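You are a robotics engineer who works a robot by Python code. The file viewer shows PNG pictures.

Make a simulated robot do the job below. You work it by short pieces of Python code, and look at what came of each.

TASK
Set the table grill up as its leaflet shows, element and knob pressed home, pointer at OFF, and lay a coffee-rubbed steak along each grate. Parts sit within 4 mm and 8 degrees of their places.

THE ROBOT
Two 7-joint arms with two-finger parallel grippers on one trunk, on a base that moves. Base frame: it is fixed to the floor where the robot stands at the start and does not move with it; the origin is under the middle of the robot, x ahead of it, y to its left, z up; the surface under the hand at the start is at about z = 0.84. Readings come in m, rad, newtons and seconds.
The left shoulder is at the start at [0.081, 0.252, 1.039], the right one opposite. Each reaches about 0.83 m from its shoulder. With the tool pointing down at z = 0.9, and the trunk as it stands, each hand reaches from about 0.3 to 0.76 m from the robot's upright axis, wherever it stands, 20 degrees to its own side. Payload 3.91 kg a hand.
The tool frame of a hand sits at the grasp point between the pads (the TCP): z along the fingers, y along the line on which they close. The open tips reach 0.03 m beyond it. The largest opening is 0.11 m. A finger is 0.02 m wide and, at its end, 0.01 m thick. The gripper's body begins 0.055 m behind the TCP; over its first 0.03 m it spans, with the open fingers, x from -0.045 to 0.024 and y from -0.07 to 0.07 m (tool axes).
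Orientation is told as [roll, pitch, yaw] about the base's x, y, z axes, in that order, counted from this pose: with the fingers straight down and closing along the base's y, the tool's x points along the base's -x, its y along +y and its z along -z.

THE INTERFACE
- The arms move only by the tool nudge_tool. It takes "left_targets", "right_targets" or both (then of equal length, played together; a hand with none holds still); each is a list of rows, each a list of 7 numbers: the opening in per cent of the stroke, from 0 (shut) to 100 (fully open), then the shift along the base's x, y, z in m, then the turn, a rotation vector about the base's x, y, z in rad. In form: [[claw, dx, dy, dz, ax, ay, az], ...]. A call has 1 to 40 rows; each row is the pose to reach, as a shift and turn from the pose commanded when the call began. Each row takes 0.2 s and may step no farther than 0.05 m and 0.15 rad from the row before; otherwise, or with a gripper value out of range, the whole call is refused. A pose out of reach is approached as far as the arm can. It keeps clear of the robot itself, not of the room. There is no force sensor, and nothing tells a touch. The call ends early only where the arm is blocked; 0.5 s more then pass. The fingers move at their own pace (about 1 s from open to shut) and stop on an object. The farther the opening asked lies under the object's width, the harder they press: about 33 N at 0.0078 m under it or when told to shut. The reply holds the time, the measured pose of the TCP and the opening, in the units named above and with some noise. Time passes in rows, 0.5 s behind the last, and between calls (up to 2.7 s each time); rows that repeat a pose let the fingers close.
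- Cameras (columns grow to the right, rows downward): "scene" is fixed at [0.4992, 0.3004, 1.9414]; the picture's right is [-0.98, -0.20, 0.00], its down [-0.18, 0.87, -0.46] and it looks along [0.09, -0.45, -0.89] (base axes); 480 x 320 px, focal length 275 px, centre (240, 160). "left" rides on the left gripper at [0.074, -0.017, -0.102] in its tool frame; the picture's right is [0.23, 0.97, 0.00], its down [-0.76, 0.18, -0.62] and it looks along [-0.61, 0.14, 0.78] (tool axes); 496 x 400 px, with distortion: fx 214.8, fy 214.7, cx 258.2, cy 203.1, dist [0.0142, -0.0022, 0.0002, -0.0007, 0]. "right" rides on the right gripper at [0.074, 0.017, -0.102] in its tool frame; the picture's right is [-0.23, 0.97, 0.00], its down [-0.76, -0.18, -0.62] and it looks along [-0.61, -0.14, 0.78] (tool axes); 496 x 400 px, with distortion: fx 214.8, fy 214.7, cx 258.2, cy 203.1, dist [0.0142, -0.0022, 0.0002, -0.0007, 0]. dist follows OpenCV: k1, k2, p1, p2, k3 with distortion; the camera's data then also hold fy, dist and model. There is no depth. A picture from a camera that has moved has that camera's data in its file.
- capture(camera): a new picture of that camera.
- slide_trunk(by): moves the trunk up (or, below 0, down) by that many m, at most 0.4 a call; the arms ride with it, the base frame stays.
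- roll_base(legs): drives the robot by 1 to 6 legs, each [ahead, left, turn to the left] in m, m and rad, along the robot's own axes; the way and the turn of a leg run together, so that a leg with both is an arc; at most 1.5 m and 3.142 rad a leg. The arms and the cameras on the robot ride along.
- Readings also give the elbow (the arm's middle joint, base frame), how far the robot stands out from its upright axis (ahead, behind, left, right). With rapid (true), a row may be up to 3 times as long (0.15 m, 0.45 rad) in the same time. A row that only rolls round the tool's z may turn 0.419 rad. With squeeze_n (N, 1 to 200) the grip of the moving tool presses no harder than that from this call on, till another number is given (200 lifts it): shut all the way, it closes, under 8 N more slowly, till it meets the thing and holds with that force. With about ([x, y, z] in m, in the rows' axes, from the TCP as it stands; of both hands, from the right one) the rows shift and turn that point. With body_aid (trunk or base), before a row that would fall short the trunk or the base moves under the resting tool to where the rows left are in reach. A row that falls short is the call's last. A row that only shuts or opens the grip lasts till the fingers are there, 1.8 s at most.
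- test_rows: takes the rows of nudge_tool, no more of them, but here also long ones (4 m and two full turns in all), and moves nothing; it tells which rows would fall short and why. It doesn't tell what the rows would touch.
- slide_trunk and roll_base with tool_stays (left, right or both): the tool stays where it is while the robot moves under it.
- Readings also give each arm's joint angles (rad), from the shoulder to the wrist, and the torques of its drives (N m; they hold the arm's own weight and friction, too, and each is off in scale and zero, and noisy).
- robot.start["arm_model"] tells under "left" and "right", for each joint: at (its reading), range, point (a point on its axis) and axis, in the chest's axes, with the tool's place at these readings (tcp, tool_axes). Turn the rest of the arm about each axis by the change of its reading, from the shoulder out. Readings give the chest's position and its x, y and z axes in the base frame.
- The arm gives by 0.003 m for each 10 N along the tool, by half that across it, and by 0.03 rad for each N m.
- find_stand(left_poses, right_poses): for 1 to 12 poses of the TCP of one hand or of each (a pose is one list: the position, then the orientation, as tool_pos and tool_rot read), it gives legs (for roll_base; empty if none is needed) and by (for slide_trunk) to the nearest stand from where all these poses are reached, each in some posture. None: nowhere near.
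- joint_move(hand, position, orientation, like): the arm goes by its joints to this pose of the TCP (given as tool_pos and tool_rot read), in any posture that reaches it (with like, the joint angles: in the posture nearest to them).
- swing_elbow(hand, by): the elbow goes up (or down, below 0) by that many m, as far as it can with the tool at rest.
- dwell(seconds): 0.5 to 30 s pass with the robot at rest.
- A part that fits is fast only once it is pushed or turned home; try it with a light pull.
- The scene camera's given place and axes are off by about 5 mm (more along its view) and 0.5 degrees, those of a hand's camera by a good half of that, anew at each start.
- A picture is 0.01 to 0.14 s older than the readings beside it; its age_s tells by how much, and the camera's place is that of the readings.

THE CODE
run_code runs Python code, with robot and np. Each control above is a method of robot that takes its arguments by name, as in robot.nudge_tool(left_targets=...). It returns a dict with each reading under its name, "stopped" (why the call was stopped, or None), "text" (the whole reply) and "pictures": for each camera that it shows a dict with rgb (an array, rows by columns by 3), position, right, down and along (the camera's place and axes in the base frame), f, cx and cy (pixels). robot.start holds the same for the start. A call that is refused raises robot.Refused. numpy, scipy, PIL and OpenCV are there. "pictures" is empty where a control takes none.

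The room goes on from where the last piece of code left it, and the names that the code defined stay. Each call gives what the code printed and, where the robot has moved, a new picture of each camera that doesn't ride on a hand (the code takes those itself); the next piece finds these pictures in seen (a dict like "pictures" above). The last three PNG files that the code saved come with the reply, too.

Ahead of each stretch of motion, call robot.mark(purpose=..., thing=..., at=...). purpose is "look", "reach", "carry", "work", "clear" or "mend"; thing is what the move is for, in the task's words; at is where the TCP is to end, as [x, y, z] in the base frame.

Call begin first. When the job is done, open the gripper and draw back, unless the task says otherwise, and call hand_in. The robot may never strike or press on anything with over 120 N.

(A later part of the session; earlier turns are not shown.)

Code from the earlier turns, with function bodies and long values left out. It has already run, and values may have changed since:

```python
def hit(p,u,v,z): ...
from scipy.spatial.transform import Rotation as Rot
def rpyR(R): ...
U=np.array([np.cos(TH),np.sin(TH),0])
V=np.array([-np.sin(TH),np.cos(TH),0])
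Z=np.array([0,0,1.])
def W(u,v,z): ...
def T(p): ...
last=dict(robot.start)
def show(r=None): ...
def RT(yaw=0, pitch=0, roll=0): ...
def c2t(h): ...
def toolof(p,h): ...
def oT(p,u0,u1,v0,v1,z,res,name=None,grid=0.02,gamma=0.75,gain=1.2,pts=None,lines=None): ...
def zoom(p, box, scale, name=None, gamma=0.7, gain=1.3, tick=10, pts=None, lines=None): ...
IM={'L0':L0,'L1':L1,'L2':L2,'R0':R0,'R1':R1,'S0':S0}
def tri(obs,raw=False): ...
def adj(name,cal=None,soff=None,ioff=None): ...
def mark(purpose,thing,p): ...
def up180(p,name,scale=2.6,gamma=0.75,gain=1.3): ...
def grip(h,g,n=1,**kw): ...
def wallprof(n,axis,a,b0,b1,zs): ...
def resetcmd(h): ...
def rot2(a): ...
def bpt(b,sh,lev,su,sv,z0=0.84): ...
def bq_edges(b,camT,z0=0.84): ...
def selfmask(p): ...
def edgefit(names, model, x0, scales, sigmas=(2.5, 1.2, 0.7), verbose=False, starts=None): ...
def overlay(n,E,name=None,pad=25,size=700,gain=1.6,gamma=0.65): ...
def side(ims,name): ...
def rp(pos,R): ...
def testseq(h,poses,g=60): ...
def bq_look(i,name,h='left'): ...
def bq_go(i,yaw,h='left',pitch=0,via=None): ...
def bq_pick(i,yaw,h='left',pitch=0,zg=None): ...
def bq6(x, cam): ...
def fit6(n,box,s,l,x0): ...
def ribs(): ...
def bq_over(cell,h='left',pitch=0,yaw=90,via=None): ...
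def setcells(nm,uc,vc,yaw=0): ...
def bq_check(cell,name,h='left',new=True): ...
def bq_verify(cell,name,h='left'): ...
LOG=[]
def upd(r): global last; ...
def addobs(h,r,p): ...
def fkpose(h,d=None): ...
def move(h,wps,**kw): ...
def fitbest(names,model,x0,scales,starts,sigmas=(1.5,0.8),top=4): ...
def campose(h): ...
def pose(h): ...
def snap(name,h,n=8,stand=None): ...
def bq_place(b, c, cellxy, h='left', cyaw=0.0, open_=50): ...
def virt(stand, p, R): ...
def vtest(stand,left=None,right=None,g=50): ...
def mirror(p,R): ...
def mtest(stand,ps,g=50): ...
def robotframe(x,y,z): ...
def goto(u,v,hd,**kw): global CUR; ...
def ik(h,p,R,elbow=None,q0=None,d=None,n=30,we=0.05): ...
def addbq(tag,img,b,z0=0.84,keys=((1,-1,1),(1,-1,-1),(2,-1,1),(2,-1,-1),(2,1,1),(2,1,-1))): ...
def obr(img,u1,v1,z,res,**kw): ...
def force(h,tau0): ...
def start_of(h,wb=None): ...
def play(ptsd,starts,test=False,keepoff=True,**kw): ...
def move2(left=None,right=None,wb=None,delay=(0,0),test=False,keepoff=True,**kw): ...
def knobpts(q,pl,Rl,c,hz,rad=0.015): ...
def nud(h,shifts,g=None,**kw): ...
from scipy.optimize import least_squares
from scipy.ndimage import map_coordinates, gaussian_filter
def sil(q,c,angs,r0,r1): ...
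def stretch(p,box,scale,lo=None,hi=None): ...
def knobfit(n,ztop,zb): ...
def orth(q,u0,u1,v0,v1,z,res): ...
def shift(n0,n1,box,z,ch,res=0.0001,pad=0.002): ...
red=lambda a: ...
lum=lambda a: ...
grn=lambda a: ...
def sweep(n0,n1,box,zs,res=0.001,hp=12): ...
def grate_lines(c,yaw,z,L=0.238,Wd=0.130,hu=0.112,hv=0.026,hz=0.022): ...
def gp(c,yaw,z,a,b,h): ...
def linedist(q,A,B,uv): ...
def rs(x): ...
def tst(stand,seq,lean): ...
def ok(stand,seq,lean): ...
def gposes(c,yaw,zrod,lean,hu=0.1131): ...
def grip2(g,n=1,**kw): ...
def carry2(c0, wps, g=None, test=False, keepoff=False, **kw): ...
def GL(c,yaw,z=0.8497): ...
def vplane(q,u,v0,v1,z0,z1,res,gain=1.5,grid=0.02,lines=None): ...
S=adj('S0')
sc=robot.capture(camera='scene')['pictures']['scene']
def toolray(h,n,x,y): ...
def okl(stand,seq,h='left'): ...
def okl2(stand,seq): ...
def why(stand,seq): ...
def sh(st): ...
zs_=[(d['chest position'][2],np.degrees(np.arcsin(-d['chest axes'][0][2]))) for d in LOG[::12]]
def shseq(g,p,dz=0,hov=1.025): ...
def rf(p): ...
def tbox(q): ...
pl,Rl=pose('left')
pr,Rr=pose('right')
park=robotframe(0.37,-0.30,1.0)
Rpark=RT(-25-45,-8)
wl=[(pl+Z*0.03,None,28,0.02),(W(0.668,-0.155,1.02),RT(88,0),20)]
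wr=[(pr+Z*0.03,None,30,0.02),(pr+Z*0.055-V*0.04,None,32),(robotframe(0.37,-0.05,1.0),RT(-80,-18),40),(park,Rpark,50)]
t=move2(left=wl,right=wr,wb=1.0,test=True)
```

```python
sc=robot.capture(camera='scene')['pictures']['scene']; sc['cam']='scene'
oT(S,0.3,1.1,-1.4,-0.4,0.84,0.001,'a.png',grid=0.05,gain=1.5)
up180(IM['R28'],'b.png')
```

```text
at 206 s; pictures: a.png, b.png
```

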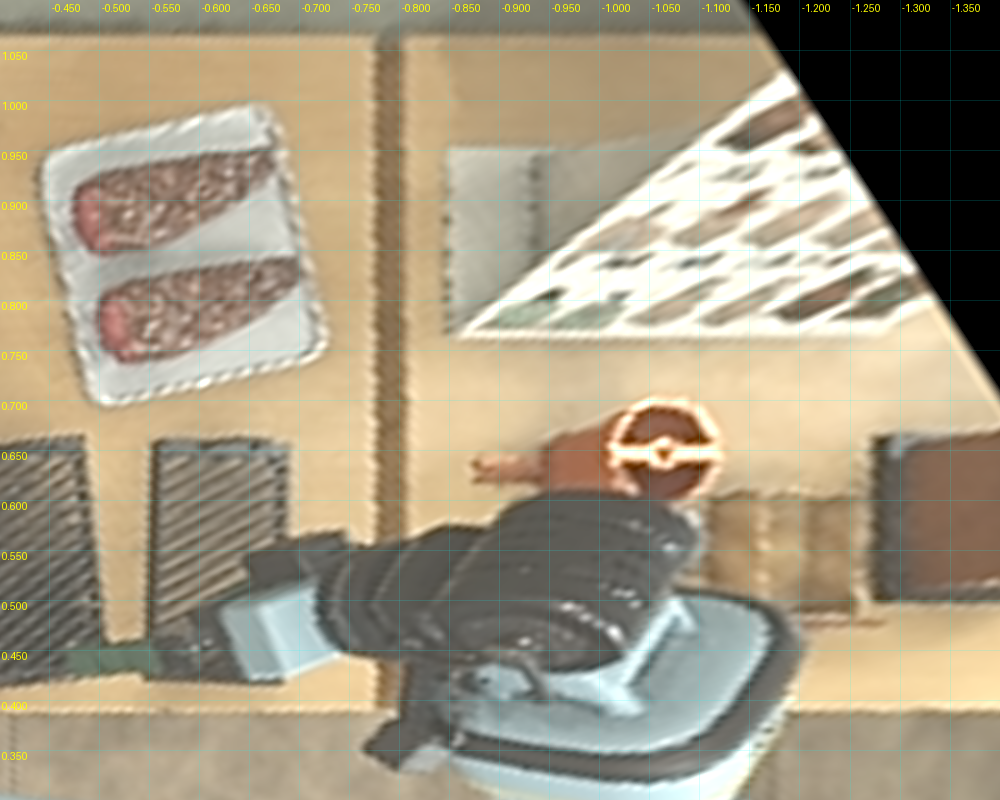

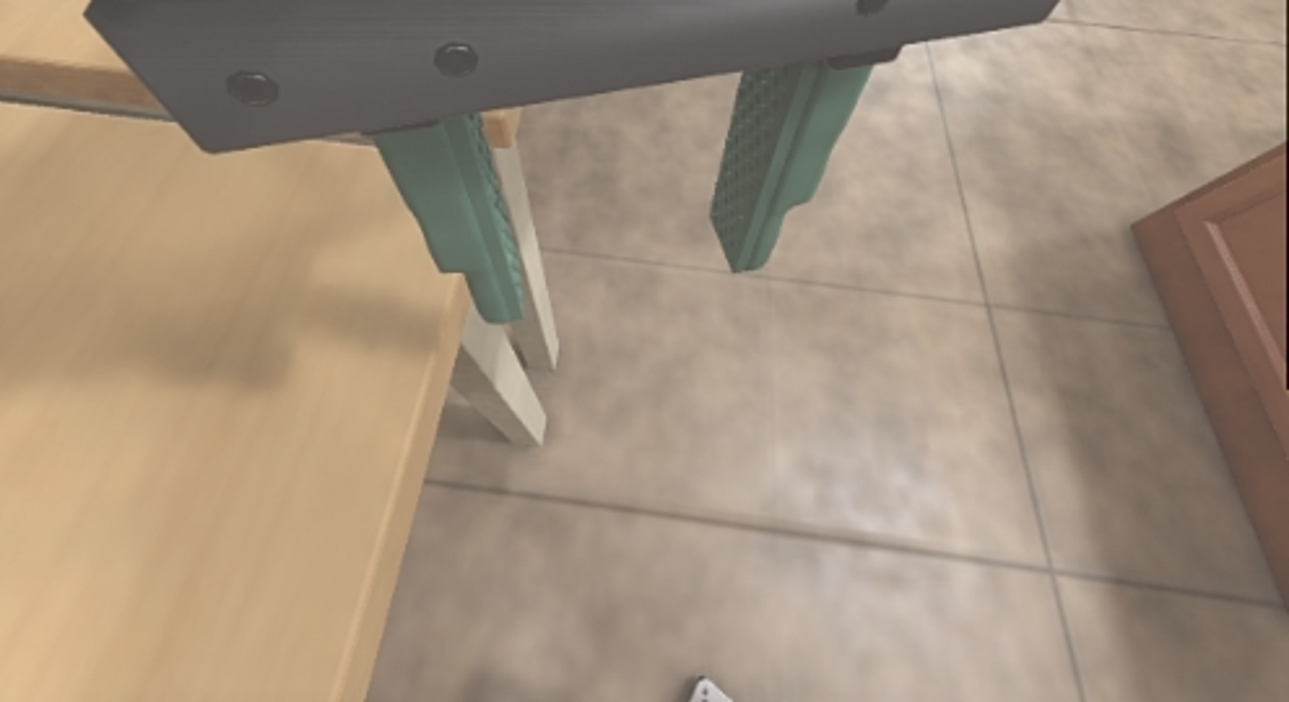

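```python
mark('reach','first side shield',W(0.954,-0.191,0.935))
goto(0.24,-0.355,-20)
show()
snap('L79','left')
up180(IM['L79'],'a.png')
def shl(u,v0=-0.261,side_=True):
    if side_: return [[(u,v0,0.847),(u,v0,0.936),(u,v0+0.165,0.936),(u,v0+0.236,0.886),(u,v0+0.236,0.847),(u,v0,0.847)]]
    return [[(u,v0,0.847),(u,v0,0.936),(u,v0+0.266,0.936),(u,v0+0.266,0.847),(u,v0,0.847)]]
SL=shl(0.954)+shl(0.99)+shl(1.025,-0.275,False)
zoom(adj('L79'),(0,0,220,300),3.3,None,gain=1.5,lines=SL,tick=20).rotate(180).save('b.png')
```

```text
leg [ 0.1708 -0.0439  0.0837]
stand [ 0.2405 -0.3562  0.    ] -19.92 stopped None t 207.9 chest [0.1375, -0.4571, 1.0688]
left [ 0.7925 -0.2093  1.0209] [-0.1  0.  93. ]
right [ 0.4822 -0.7606  0.9978] [ -0.2   7.7 -65.1]
t 207.9 stopped None base [0.0932, -0.4195, -0.723] chest [0.1375, -0.4571, 1.0688]
left T [ 0.7928 -0.2098  1.0217] W [0.6607, -0.4858, 1.0217] rpy [-0.2  0.  71.5] w 0.0218 elbow [0.6393, -0.2021, 1.0844] q [2.199, 1.028, -1.178, 1.869, -1.401, 1.983, -0.288]
right T [ 0.482  -0.7599  0.9978] W [0.1699, -0.8837, 0.9978] rpy [ -0.2   7.7 -86.7] w 0.0546 elbow [-0.1079, -0.9778, 1.0798] q [2.19, 1.21, -1.183, 2.215, -1.145, 1.868, -1.251]
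at 208 s; pictures: scene, a.png, b.png
```

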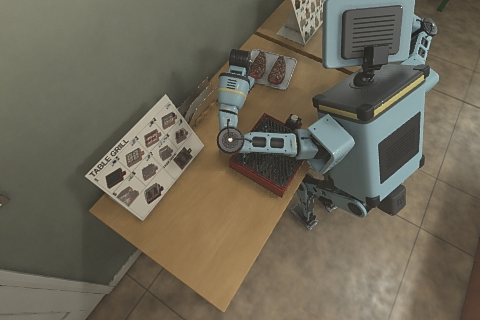

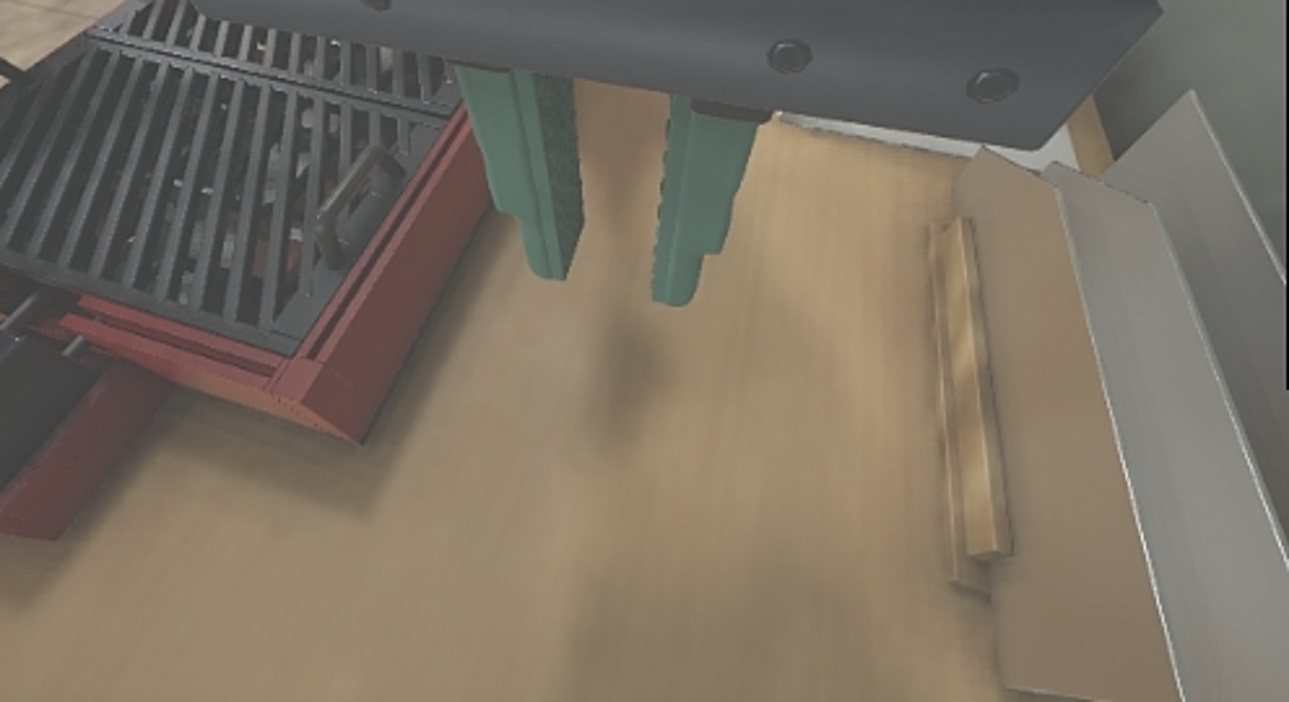

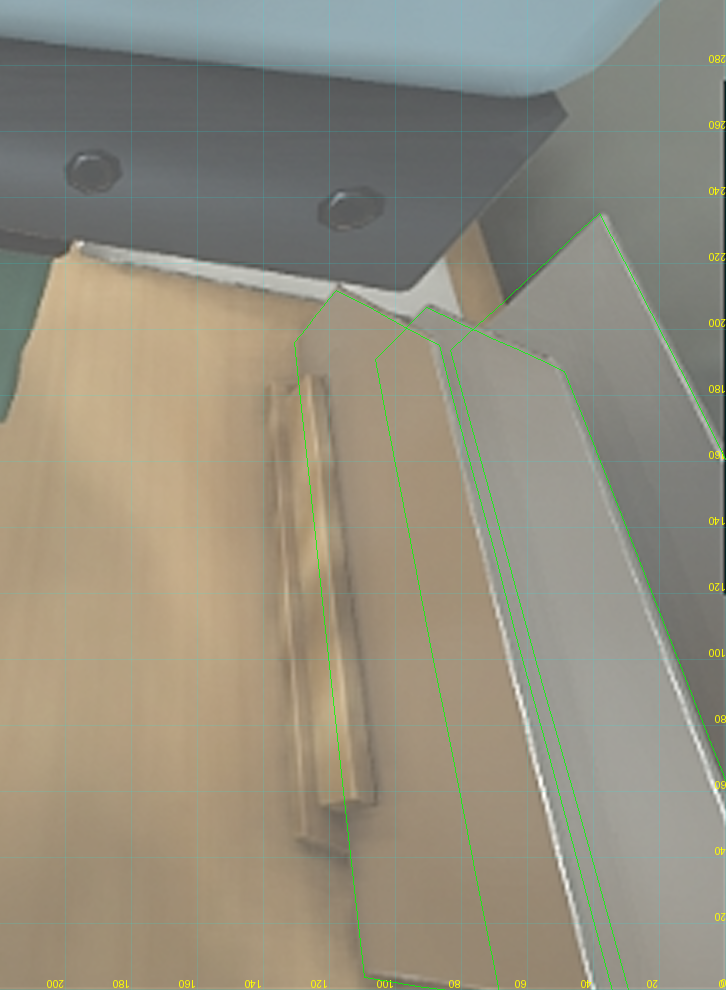

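```python
R1=RT(90.5,8)
move2(left=[(W(0.925,-0.194,0.995),R1,22),(W(0.9525,-0.192,0.975),R1,22,0.03)])
snap('L80','left')
oT(adj('L80'),0.92,1.06,-0.30,-0.08,0.936,0.00018,'a.png',grid=0.01,gain=1.6)
zoom(adj('L80'),(100,0,400,260),3.3,None,gain=1.5,lines=SL,tick=20).rotate(180).save('b.png')
```

```text
left 6 rows t 209.7 T [ 0.953  -0.1912  0.9734] err mm [ 0.5  0.8 -1.6] off [ 0.5  0.8 -1.6] roterr [-0.04  0.03  0.22] w 0.024 elbowT [ 0.713 -0.041  1.08 ] 
   q [2.189, 0.747, -1.319, 1.145, -1.765, 1.939, -0.855] tau [18.71, 0.41, 6.74, 1.38, -0.09, -0.02, 0.11]
at 210 s; pictures: scene, a.png, b.png
```

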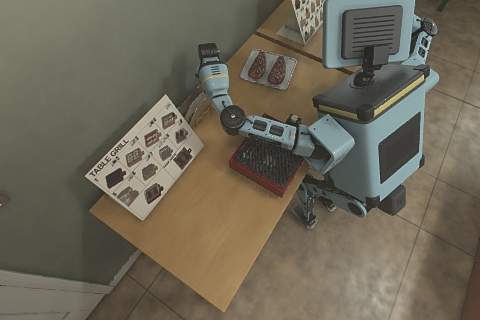

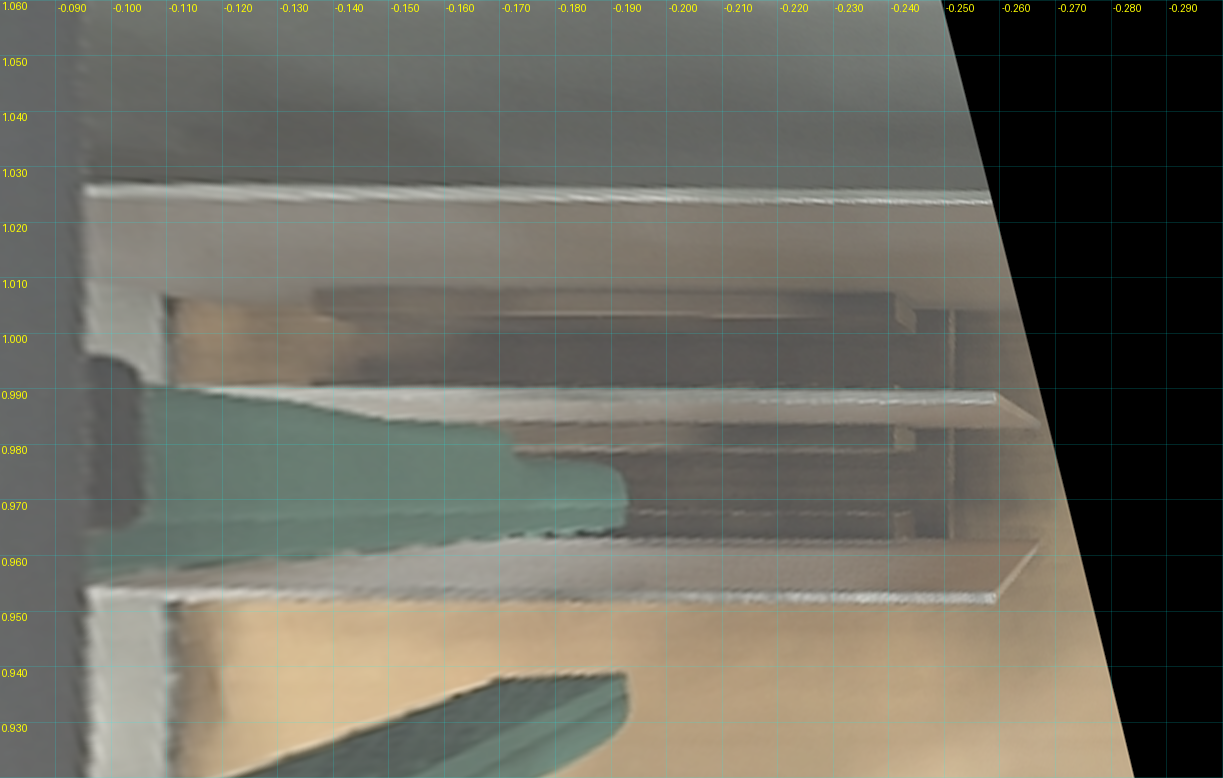

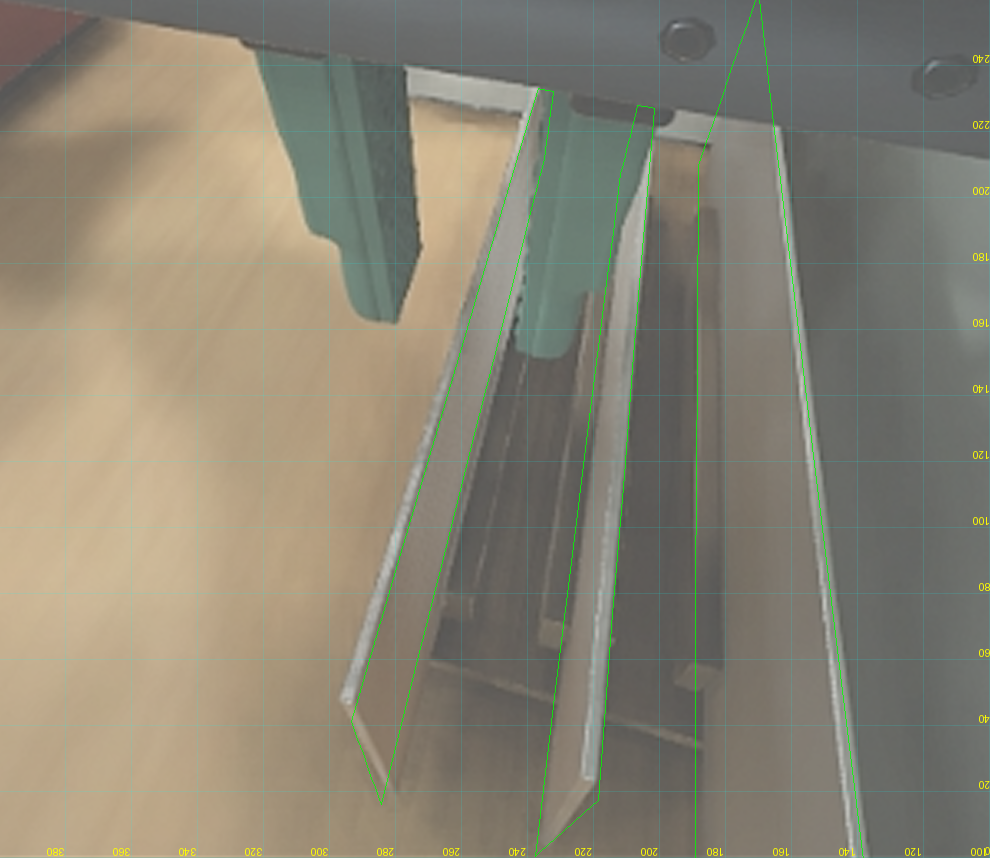

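```python
R1=RT(90.3,8); pg=W(0.9549,-0.190,0.933)
mark('reach','first side shield',pg)
move2(left=[(pg,R1,16,0.02)],wb=0.7)
tauL=np.array(last['left_joint torques'])
grip('left',0); print(force('left',tauL))
snap('L81','left'); PS=pose('left'); print(T(PS[0]))
side([zoom(adj('L81'),(220,0,340,180),5,None,gain=1.5,lines=shl(0.955,-0.259),tick=10).rotate(180),zoom(adj('L81'),(220,0,340,180),5,None,gain=1.5,tick=10).rotate(180)],'a.png')
```

```text
left 3 rows t 211.0 T [ 0.9572 -0.191   0.9335] err mm [ 2.3 -1.   0.5] off [ 2.7 -0.3 -0.8] roterr [-0.04  0.01 -0.1 ] w 0.0177 elbowT [ 0.714 -0.038  1.061] 
   q [2.122, 0.761, -1.332, 1.159, -1.782, 1.869, -0.86] tau [18.72, 1.33, 7.0, 1.0, 0.0, 0.12, 0.1]
left grip 0 w 0.0027 t 211.6 None
(array([ 3.8, -1.7,  1.1]), array([0.36, 0.6 , 0.01]))
[ 0.95697416 -0.19070541  0.93362999]
at 212 s; pictures: scene, a.png
```

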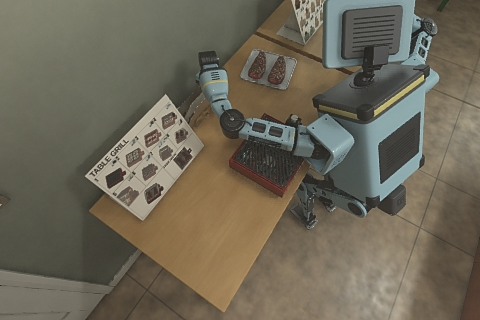

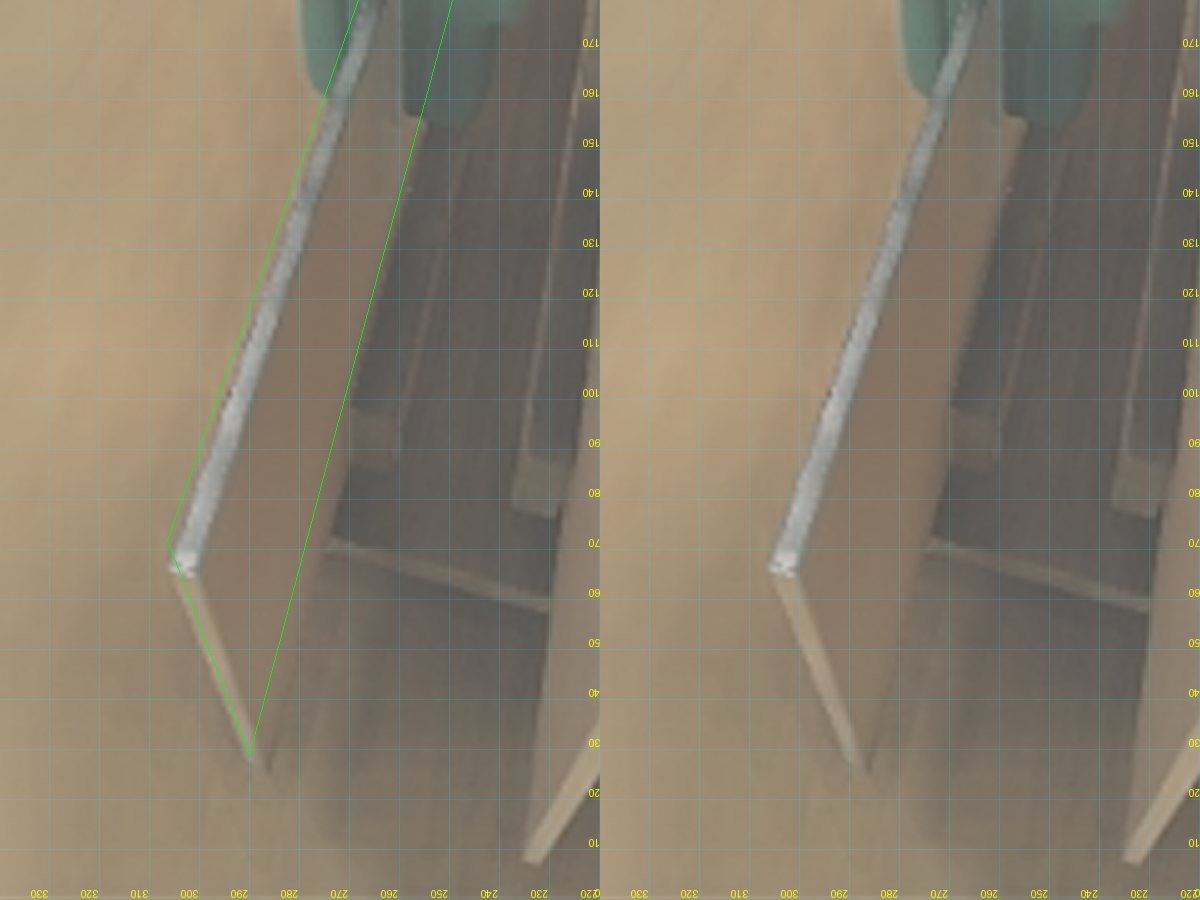

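```python
def toolpt(n,x,y,h='left',yp=0.0):
    o,d=toolray(h,n,x,y); s=(yp-o[1])/d[1]; return o+s*d
def camtool(h='left'):
    return c2t(h)
q=adj('L81'); pl,Rl=PS
top=hit(q,303,65,0.936); bot=hit(q,290,28.5,0.847); print(T(top),T(bot))
print('tool',np.round(Rl.T@(top-pl),4),np.round(Rl.T@(bot-pl),4))
X,rr=tri({'L81':(303,65),'L80':(294.5,46.5)}); print(T(X),rr)
for uv in [(303,66),(293,100),(283,130),(271,162)]: print(np.round(Rl.T@(hit(q,*uv,0.936)-pl),4))
R2=RT(180.3,8)
tallb=Rl.T@(W(T(pl)[0],-0.2605,0.847)-pl); print(tallb)
hov=W(0.670,-0.2495,0.920)-R2@tallb; print(T(hov))
wl=[(pl+Z*0.032-U*0.0013,None,0,0.016),(W(0.925,-0.195,1.02),RT(100,8),0),(W(0.84,-0.235,1.04),RT(150,8),0),(W(0.74,-0.2495,1.035),R2,0),(hov+Z*0.012+U*0.02,R2,0),(hov,R2,0,0.015)]
move2(left=wl,wb=0.5,test=True)
```

```text
[ 0.95701671 -0.26070166  0.936     ] [ 0.95511183 -0.25913304  0.847     ]
tool [ 0.069   0.0002 -0.012 ] [0.0797 0.0021 0.0763]
[ 0.94512365 -0.24951346  0.87911262] [1.8, 1.5]
[ 0.0687  0.0003 -0.012 ]
[ 0.0569  0.0008 -0.0103]
[ 0.044   0.0009 -0.0085]
[ 0.0263  0.0003 -0.0061]
[0.08110701 0.00021721 0.07614227]
[ 0.60027909 -0.24964785  1.00668918]
20 rows: every row is in reach
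at 212 s; pictures: scene
```

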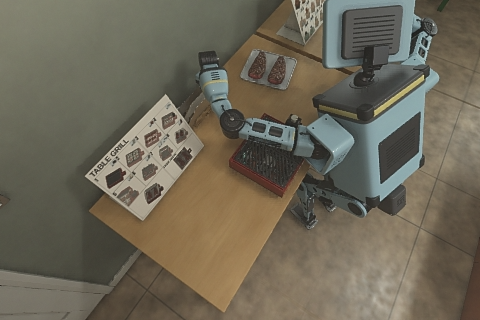

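```python
mark('carry','first side shield',hov-Z*0.02)
move2(left=wl,wb=0.5)
snap('L82','left'); pl,Rl=pose('left'); print('tall bottom corner',T(pl+Rl@tallb),np.degrees(rpyR(Rl)))
up180(IM['L82'],'a.png')
def shield_lines(pl,Rl,tb,Rg,L=0.236,side_=True,dy=0):
    # Rg: tool orientation at the grasp (the plate then lay along +v from its tall end)
    e=Rg.T@V; zt=Rg.T@Z; e[1]=0; zt[1]=0; y=np.array([0,dy,0])
    pts=[(0,0),(0,0.089),(0.165,0.089),(L,0.039),(L,0),(0,0)] if side_ else [(0,0),(0,0.089),(L,0.089),(L,0),(0,0)]
    return [[tuple(T(pl+Rl@(tb+a*e+b*zt+y))) for a,b in pts]]
slotR=[[(0.4325,v,0.9125),(0.672,v,0.9125)] for v in (-0.2475,-0.2515)]
side([zoom(adj('L82'),(220,0,340,180),5,None,gain=1.5,lines=shield_lines(pl,Rl,tallb,PS[1])+slotR,tick=10).rotate(180),zoom(adj('L82'),(220,0,340,180),5,None,gain=1.5,tick=10).rotate(180)],'b.png')
oT(adj('L82'),0.48,0.70,-0.285,-0.215,0.9125,0.00014,None,grid=0.005,gain=1.7).rotate(90,expand=True).save('c.png')
print(T(adj('L82')['position']))
```

```text
left 20 rows t 216.1 T [ 0.5989 -0.2479  1.007 ] err mm [-1.4  1.8  0.3] off [ 0.4  1.9 -0.4] roterr [-0.02 -0.02  0.03] w 0.0027 elbowT [0.645 0.057 1.155] 
   q [2.681, 1.047, -1.613, 2.407, -0.932, 1.632, 1.738] tau [9.48, -3.15, 6.04, -3.64, 0.09, -0.11, 0.04]
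tall bottom corner [ 0.66861501 -0.24770226  0.92031446] [ 2.00780668e-02 -7.97981376e+00  1.58830976e+02]
[ 0.6874485  -0.22997278  1.09839334]
at 216 s; pictures: scene, a.png, b.png, c.png
```

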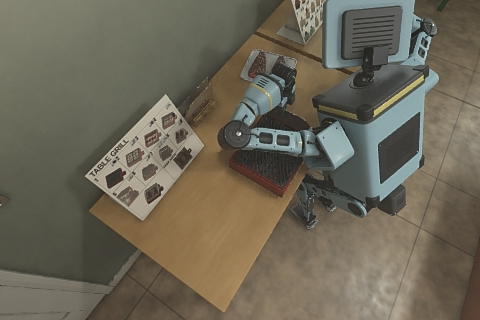

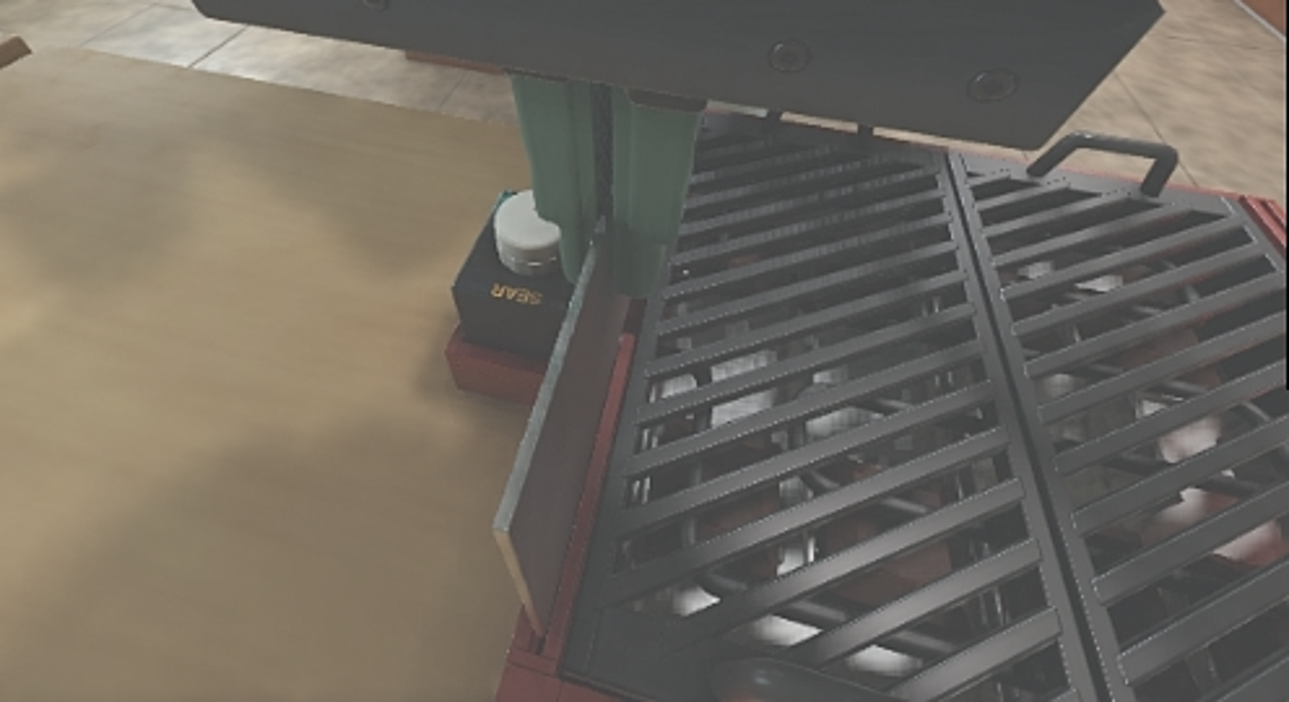

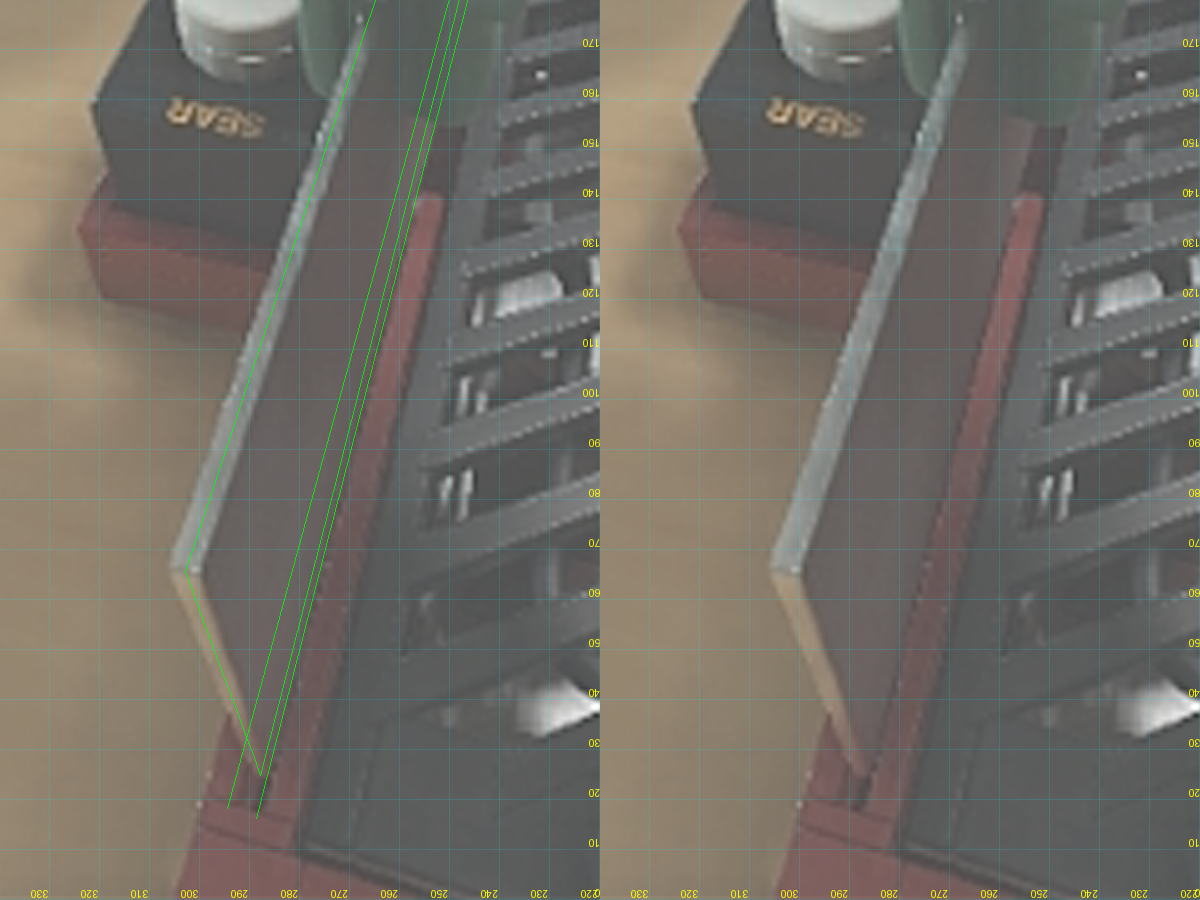

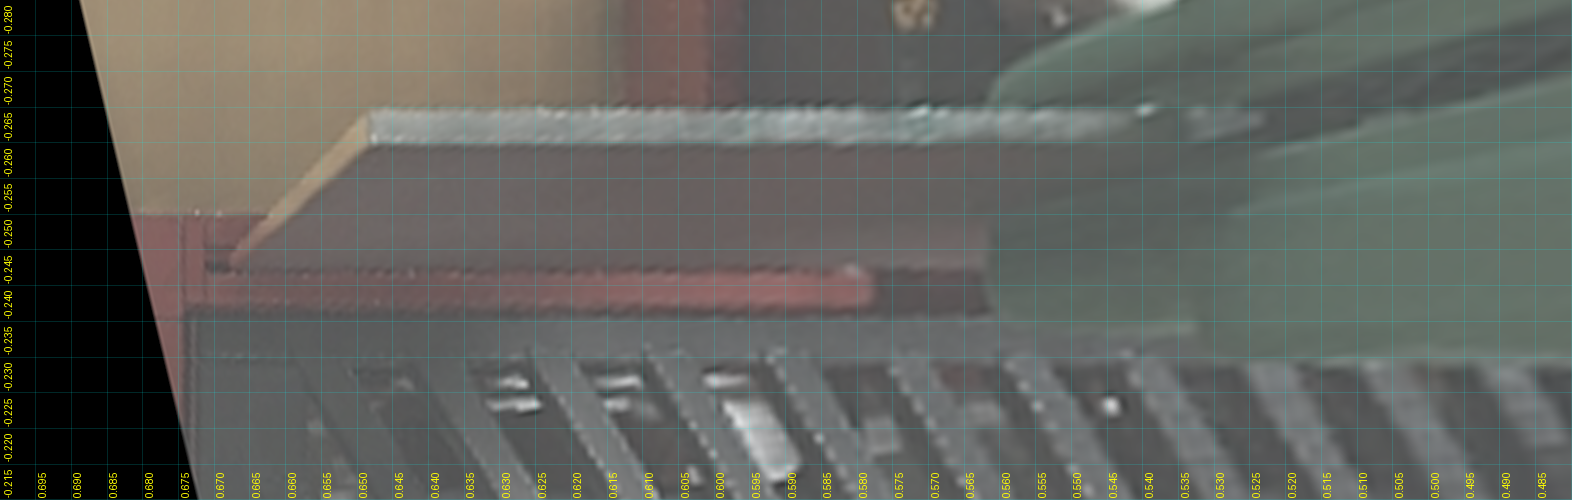

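```python
def edgeline(q,z,u0,u1,vc,hw,ch,sign,res=0.0001,axis='u'):
    # fit a near-straight edge running along u (or v) on the plane z; returns its position at the middle and its slope (deg)
    if axis=='u': a=ch(orth(q,u0,u1,vc-hw,vc+hw,z,res))
    else: a=ch(orth(q,vc-hw,vc+hw,u0,u1,z,res)).T
    a=gaussian_filter(a,(25,2)); d=np.gradient(a,axis=1)*sign
    i=np.argmax(d,1); us=u1-np.arange(len(i))*res; vs=vc+hw-i*res
    um=(u0+u1)/2; f=least_squares(lambda x:(x[0]+x[1]*(us-um)-vs)*1000,[np.median(vs),0],loss='soft_l1',f_scale=0.1,x_scale=[0.001,0.01])
    return round(f.x[0],5),round(np.degrees(f.x[1]),2),round(np.std(f.fun),2)
q=adj('L82'); redn=lambda a:a[...,0]-a[...,1]
zt=T(pl+Rl@tallb)[2]+0.089
print('rim inner',edgeline(q,0.9125,0.583,0.668,-0.2422,0.0015,redn,1),'slot inner',edgeline(q,0.9125,0.583,0.668,-0.2467,0.0015,redn,-1))
print('plate top',edgeline(q,zt,0.622,0.666,-0.2468,0.001,lum,1),edgeline(q,zt,0.622,0.666,-0.249,0.001,lum,-1))
tauL=np.array(last['left_joint torques'])
def plate_pose(c,tilt=0,yaw=0,base=None):
    # hand pose that puts the plate's reference point at c; tilt (deg) lowers the camera-side end
    p,R,c0=base; Rn=Rot.from_euler('z',np.radians(yaw)).as_matrix()@R@Rot.from_euler('y',np.radians(tilt)).as_matrix()
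    return W(*c)-Rn@(R.T@(W(*c0)-p)),Rn
BS=(pl,Rl,(0.5503,-0.2479,0.9203))
p1,R1_=plate_pose((0.5516,-0.2487,0.9178),1.5,0,BS); print(T(p1),T(p1+R1_@tallb),np.degrees(rpyR(R1_)))
```

```text
rim inner (np.float64(-0.24181), np.float64(0.1), np.float64(0.09)) slot inner (np.float64(-0.24666), np.float64(-0.04), np.float64(0.16))
plate top (np.float64(-0.24677), np.float64(0.3), np.float64(0.03)) (np.float64(-0.24895), np.float64(0.03), np.float64(0.05))
[ 0.59787789 -0.24867418  1.00572052] [ 0.66987408 -0.24850142  0.92091156] [ 2.00114915e-02 -6.47981385e+00  1.58831505e+02]
at 216 s; pictures: none, as the robot has not moved
```

```python
def plate_pose(c,tilt=0,yaw=0,base=None):
    p,R,c0=base; Rn=Rot.from_euler('z',np.radians(yaw)).as_matrix()@R@Rot.from_euler('y',-np.radians(tilt)).as_matrix()
    return W(*c)-Rn@(R.T@(W(*c0)-p)),Rn
p1,R1_=plate_pose((0.5516,-0.2486,0.9178),1.5,-0.12,BS); print(T(p1),T(p1+R1_@tallb),np.degrees(rpyR(R1_)))
move2(left=[(p1,R1_,0,0.004)],wb=1.0,keepoff=False)
snap('L83','left'); pl,Rl=pose('left'); q=adj('L83'); print('tall bottom corner',T(pl+Rl@tallb))
def measR(n,slotv,u0=0.583):
    q=adj(n); pl,Rl=pose('left')
    a=edgeline(q,0.9125,u0,0.668,slotv+0.0068,0.002,redn,1); print('wall far edge',a,'-> slot centre',round(a[0]-0.0068,5))
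    Ls=shield_lines(pl,Rl,tallb,PS[1])[0]; A=np.array(Ls[1]); B=np.array(Ls[2]); zt=(A+(B-A)*0.15)[2]
    e1=edgeline(q,zt,A[0]-0.045,A[0]-0.003,A[1]+0.0011,0.001,lum,1); e2=edgeline(q,zt,A[0]-0.045,A[0]-0.003,A[1]-0.0011,0.001,lum,-1); print('plate top',e1,e2,'centre',(e1[0]+e2[0])/2,'model',A[1])
measR('L83',-0.2487)
oT(q,0.48,0.70,-0.285,-0.215,0.9125,0.00014,None,grid=0.005,gain=1.7).rotate(90,expand=True).save('c.png')
```

```text
[ 0.6024158  -0.24865505  1.00317806] [ 0.669875   -0.24865128  0.91471735] [ 2.01589485e-02 -9.47981366e+00  1.58710443e+02]
left 3 rows t 217.1 T [ 0.6016 -0.2505  1.0034] err mm [-0.8 -1.9  0.2] off [-0.4  0.  -0.2] roterr [0.2  0.09 0.05] w 0.0027 elbowT [0.646 0.055 1.152] 
   q [2.66, 1.044, -1.621, 2.388, -0.934, 1.632, 1.721] tau [10.01, -2.93, 6.25, -3.13, 0.43, -0.07, -0.01]
tall bottom corner [ 0.66893206 -0.25015848  0.91483732]
wall far edge (np.float64(-0.24278), np.float64(0.34), np.float64(0.12)) -> slot centre -0.24958
plate top (np.float64(-0.24951), np.float64(0.72), np.float64(0.04)) (np.float64(-0.25167), np.float64(0.37), np.float64(0.04)) centre -0.25059 model -0.2504220474795135
at 217 s; pictures: scene, c.png
```

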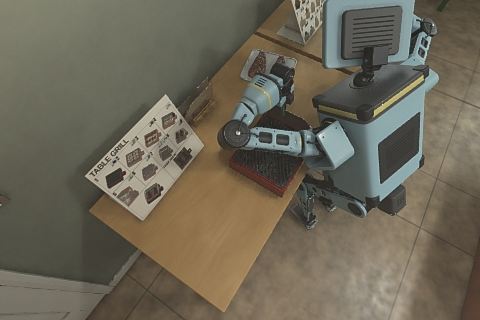

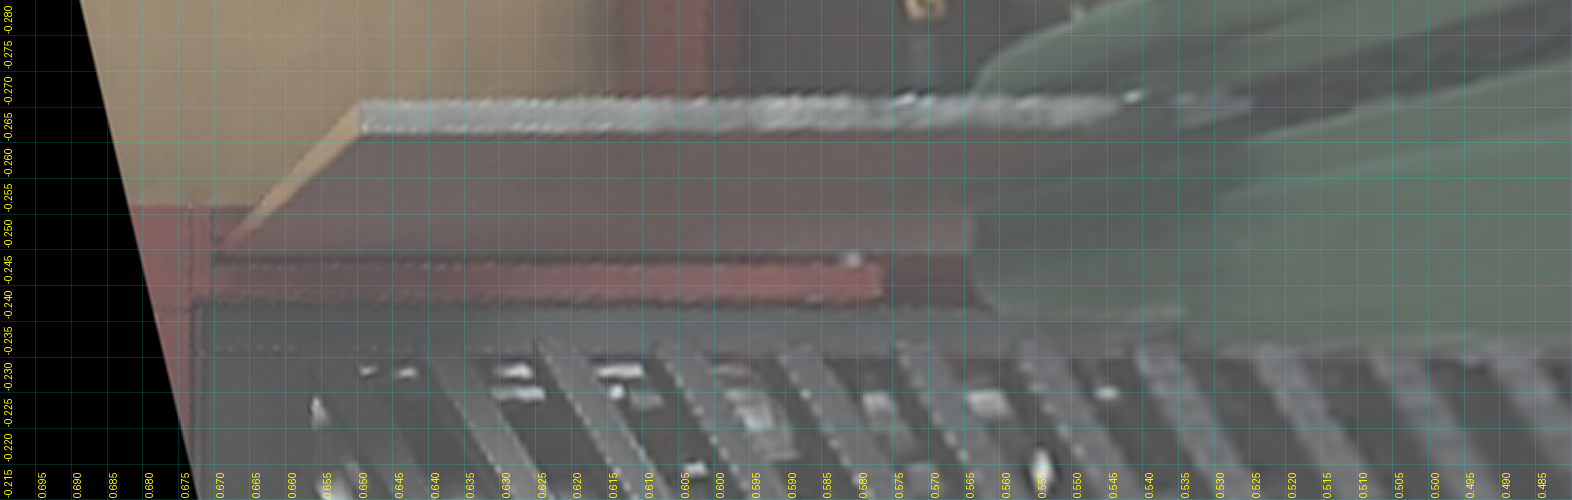

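```python
tauL=np.array(last['left_joint torques'])
nud('left',[(0,0.0007,-0.0005),(0,0.0007,-0.0035),(0,0.0007,-0.007),(0,0.0007,-0.009)])
print(force('left',tauL)); snap('L84','left'); pl,Rl=pose('left'); print('tall bottom corner',T(pl+Rl@tallb),np.degrees(rpyR(Rl)))
oT(adj('L84'),0.48,0.70,-0.285,-0.215,0.9125,0.00014,None,grid=0.005,gain=1.7).rotate(90,expand=True).save('c.png')
```

```text
left t 218.3 T [ 0.6033 -0.2499  0.9946] cmd [ 0.602  -0.2498  0.9946] w 0.0027 stopped None
(array([ 0.6,  0.8, -1.1]), array([-0.15, -0.07,  0.07]))
tall bottom corner [ 0.67062479 -0.24964599  0.90605712] [-8.55380839e-02 -9.58755139e+00  1.58771657e+02]
at 218 s; pictures: scene, c.png
```

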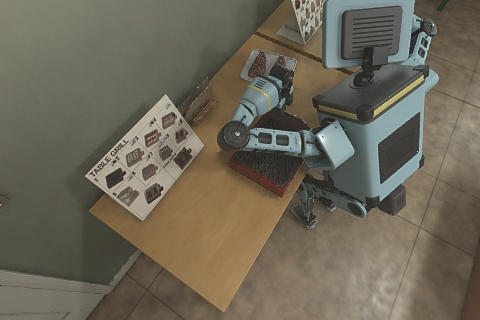

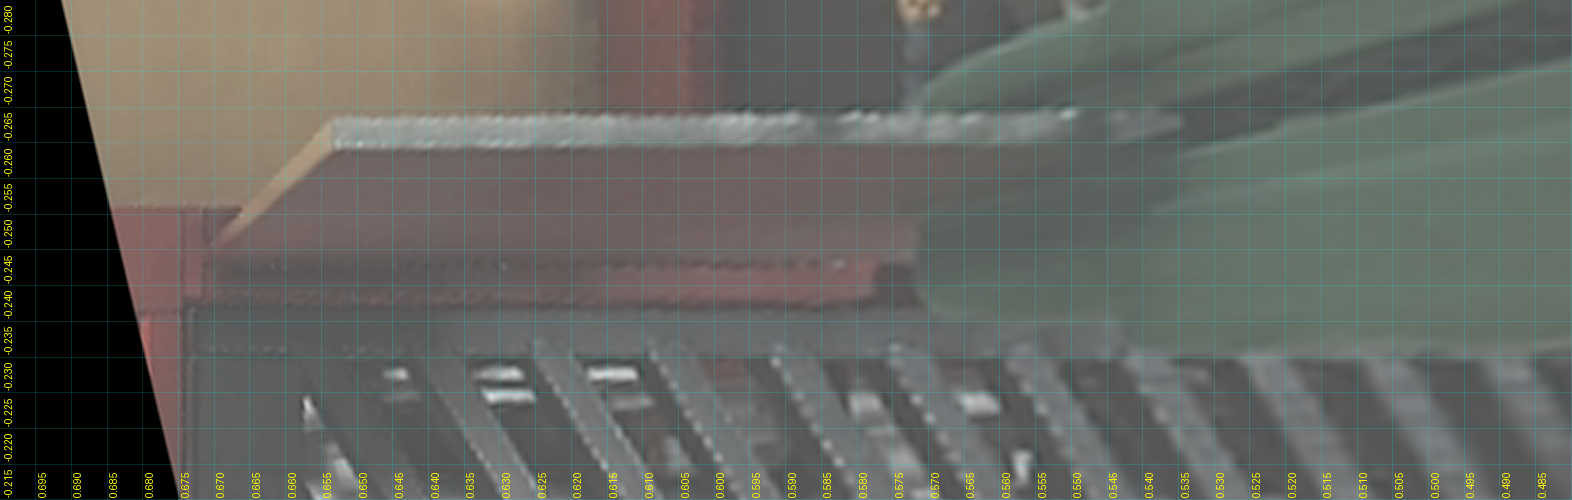

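```python
def ends(L=0.236,side_=True):
    pl,Rl=pose('left'); Ls=shield_lines(pl,Rl,tallb,PS[1],L,side_)[0]; return np.array(Ls[0]),np.array(Ls[-2])
A,B=ends(); print(A,B); mid=(A+B)/2; tl=np.degrees(np.arctan2(B[2]-A[2],0.236))
BS=(pl,Rl,tuple(mid))
pa,Ra=plate_pose(mid-[0,0,0.004],-tl*0.4,0,BS); pb,Rb=plate_pose((mid[0],mid[1],0.8995),-tl,0,BS)
move2(left=[(pa,Ra,0,0.004),(pb,Rb,0,0.004)],wb=1.0,keepoff=False)
print(force('left',tauL)); print(ends()); snap('L85','left')
oT(adj('L85'),0.48,0.70,-0.285,-0.215,0.9125,0.00014,None,grid=0.005,gain=1.7).rotate(90,expand=True).save('c.png')
```

```text
[ 0.67062479 -0.24964599  0.90605712] [ 0.43472477 -0.25071574  0.91279551]
left 4 rows t 219.6 T [ 0.6005 -0.2488  0.9859] err mm [-0.4  1.1 -0.2] off [ 0.9  1.1 -0.2] roterr [0.27 0.13 0.08] w 0.0027 elbowT [0.648 0.055 1.146] 
   q [2.632, 1.051, -1.637, 2.435, -0.998, 1.602, 1.745] tau [10.16, -2.41, 6.06, -3.06, 0.25, -0.01, 0.05]
(array([ 0.2,  1.8, -0.7]), array([-0.29, -0.12,  0.1 ]))
(array([ 0.67006965, -0.24802529,  0.8991458 ]), array([ 0.4340757 , -0.24942005,  0.89967623]))
at 220 s; pictures: scene, c.png
```

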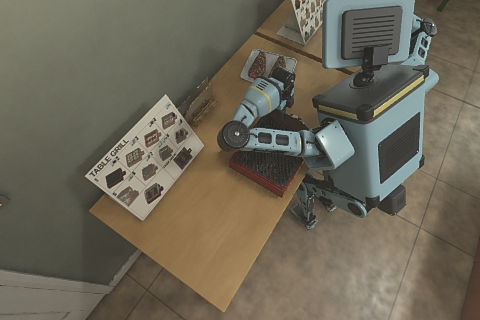

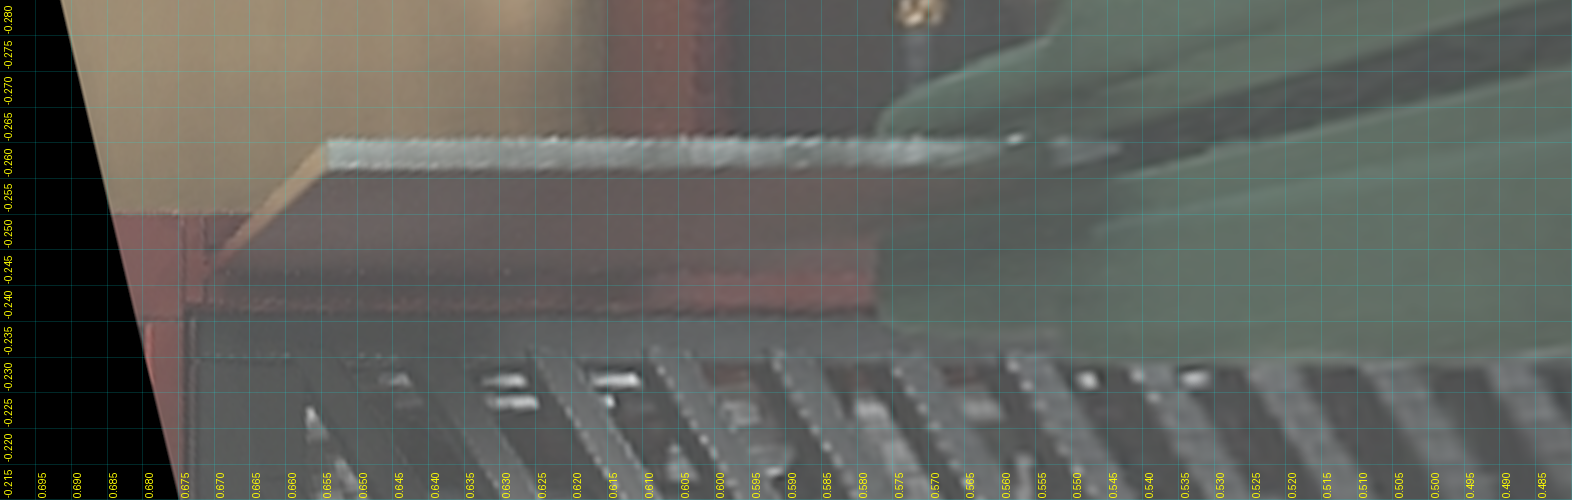

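```python
nud('left',[(0,0,-0.003),(0,0,-0.0055)]); print(force('left',tauL)); print(ends())
```

```text
left t 220.3 T [ 0.6005 -0.25    0.9817] cmd [ 0.5996 -0.2499  0.9806] w 0.0027 stopped None
(array([ 0.7,  2.1, -6.3]), array([-0.35, -0.18,  0.09]))
(array([ 0.67017675, -0.24923427,  0.8949747 ]), array([ 0.43418193, -0.25052566,  0.89535673]))
at 220 s; pictures: scene
```

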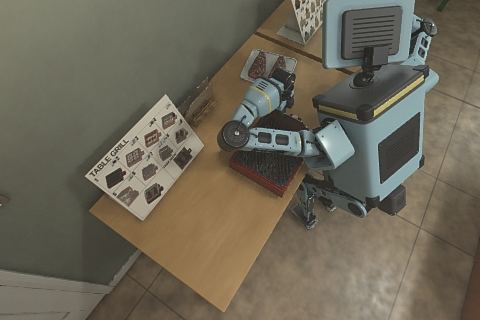

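```python
pl,Rl=pose('left'); R1=RT(90.3,-9)
wl=[(pl+Z*0.03+U*0.02,None,20,0.025),(W(0.70,-0.2495,1.025),RT(178,6),22),(W(0.86,-0.22,1.015),RT(125,-3),22),(W(0.965,-0.195,0.99),R1,22),(W(0.9895,-0.192,0.976),R1,22,0.025)]
t=move2(left=wl,test=True)
mark('clear','first side shield',W(0.70,-0.2495,1.025))
grip('left',20)
mark('reach','second side shield',W(0.991,-0.193,0.933))
move2(left=wl)
snap('L86','left')
oT(adj('L86'),0.94,1.06,-0.30,-0.08,0.936,0.00018,'a.png',grid=0.01,gain=1.6)
zoom(adj('L86'),(100,0,400,260),3.3,None,gain=1.5,lines=shl(0.991,-0.26)+shl(1.027,-0.275,False),tick=20).rotate(180).save('b.png')
```

```text
17 rows: every row is in reach
left grip 20 w 0.0219 t 220.9 None
left 17 rows t 224.7 T [ 0.9895 -0.1939  0.9756] err mm [-0.  -1.9 -0.4] off [ 0.8 -1.5 -1.1] roterr [-0.12  0.1  -0.15] w 0.0241 elbowT [ 0.711 -0.043  1.108] 
   q [2.304, 0.74, -1.55, 0.897, -1.417, 1.677, -1.04] tau [19.58, -0.5, 6.02, 0.09, 0.11, -0.21, 0.07]
at 225 s; pictures: scene, a.png, b.png
```

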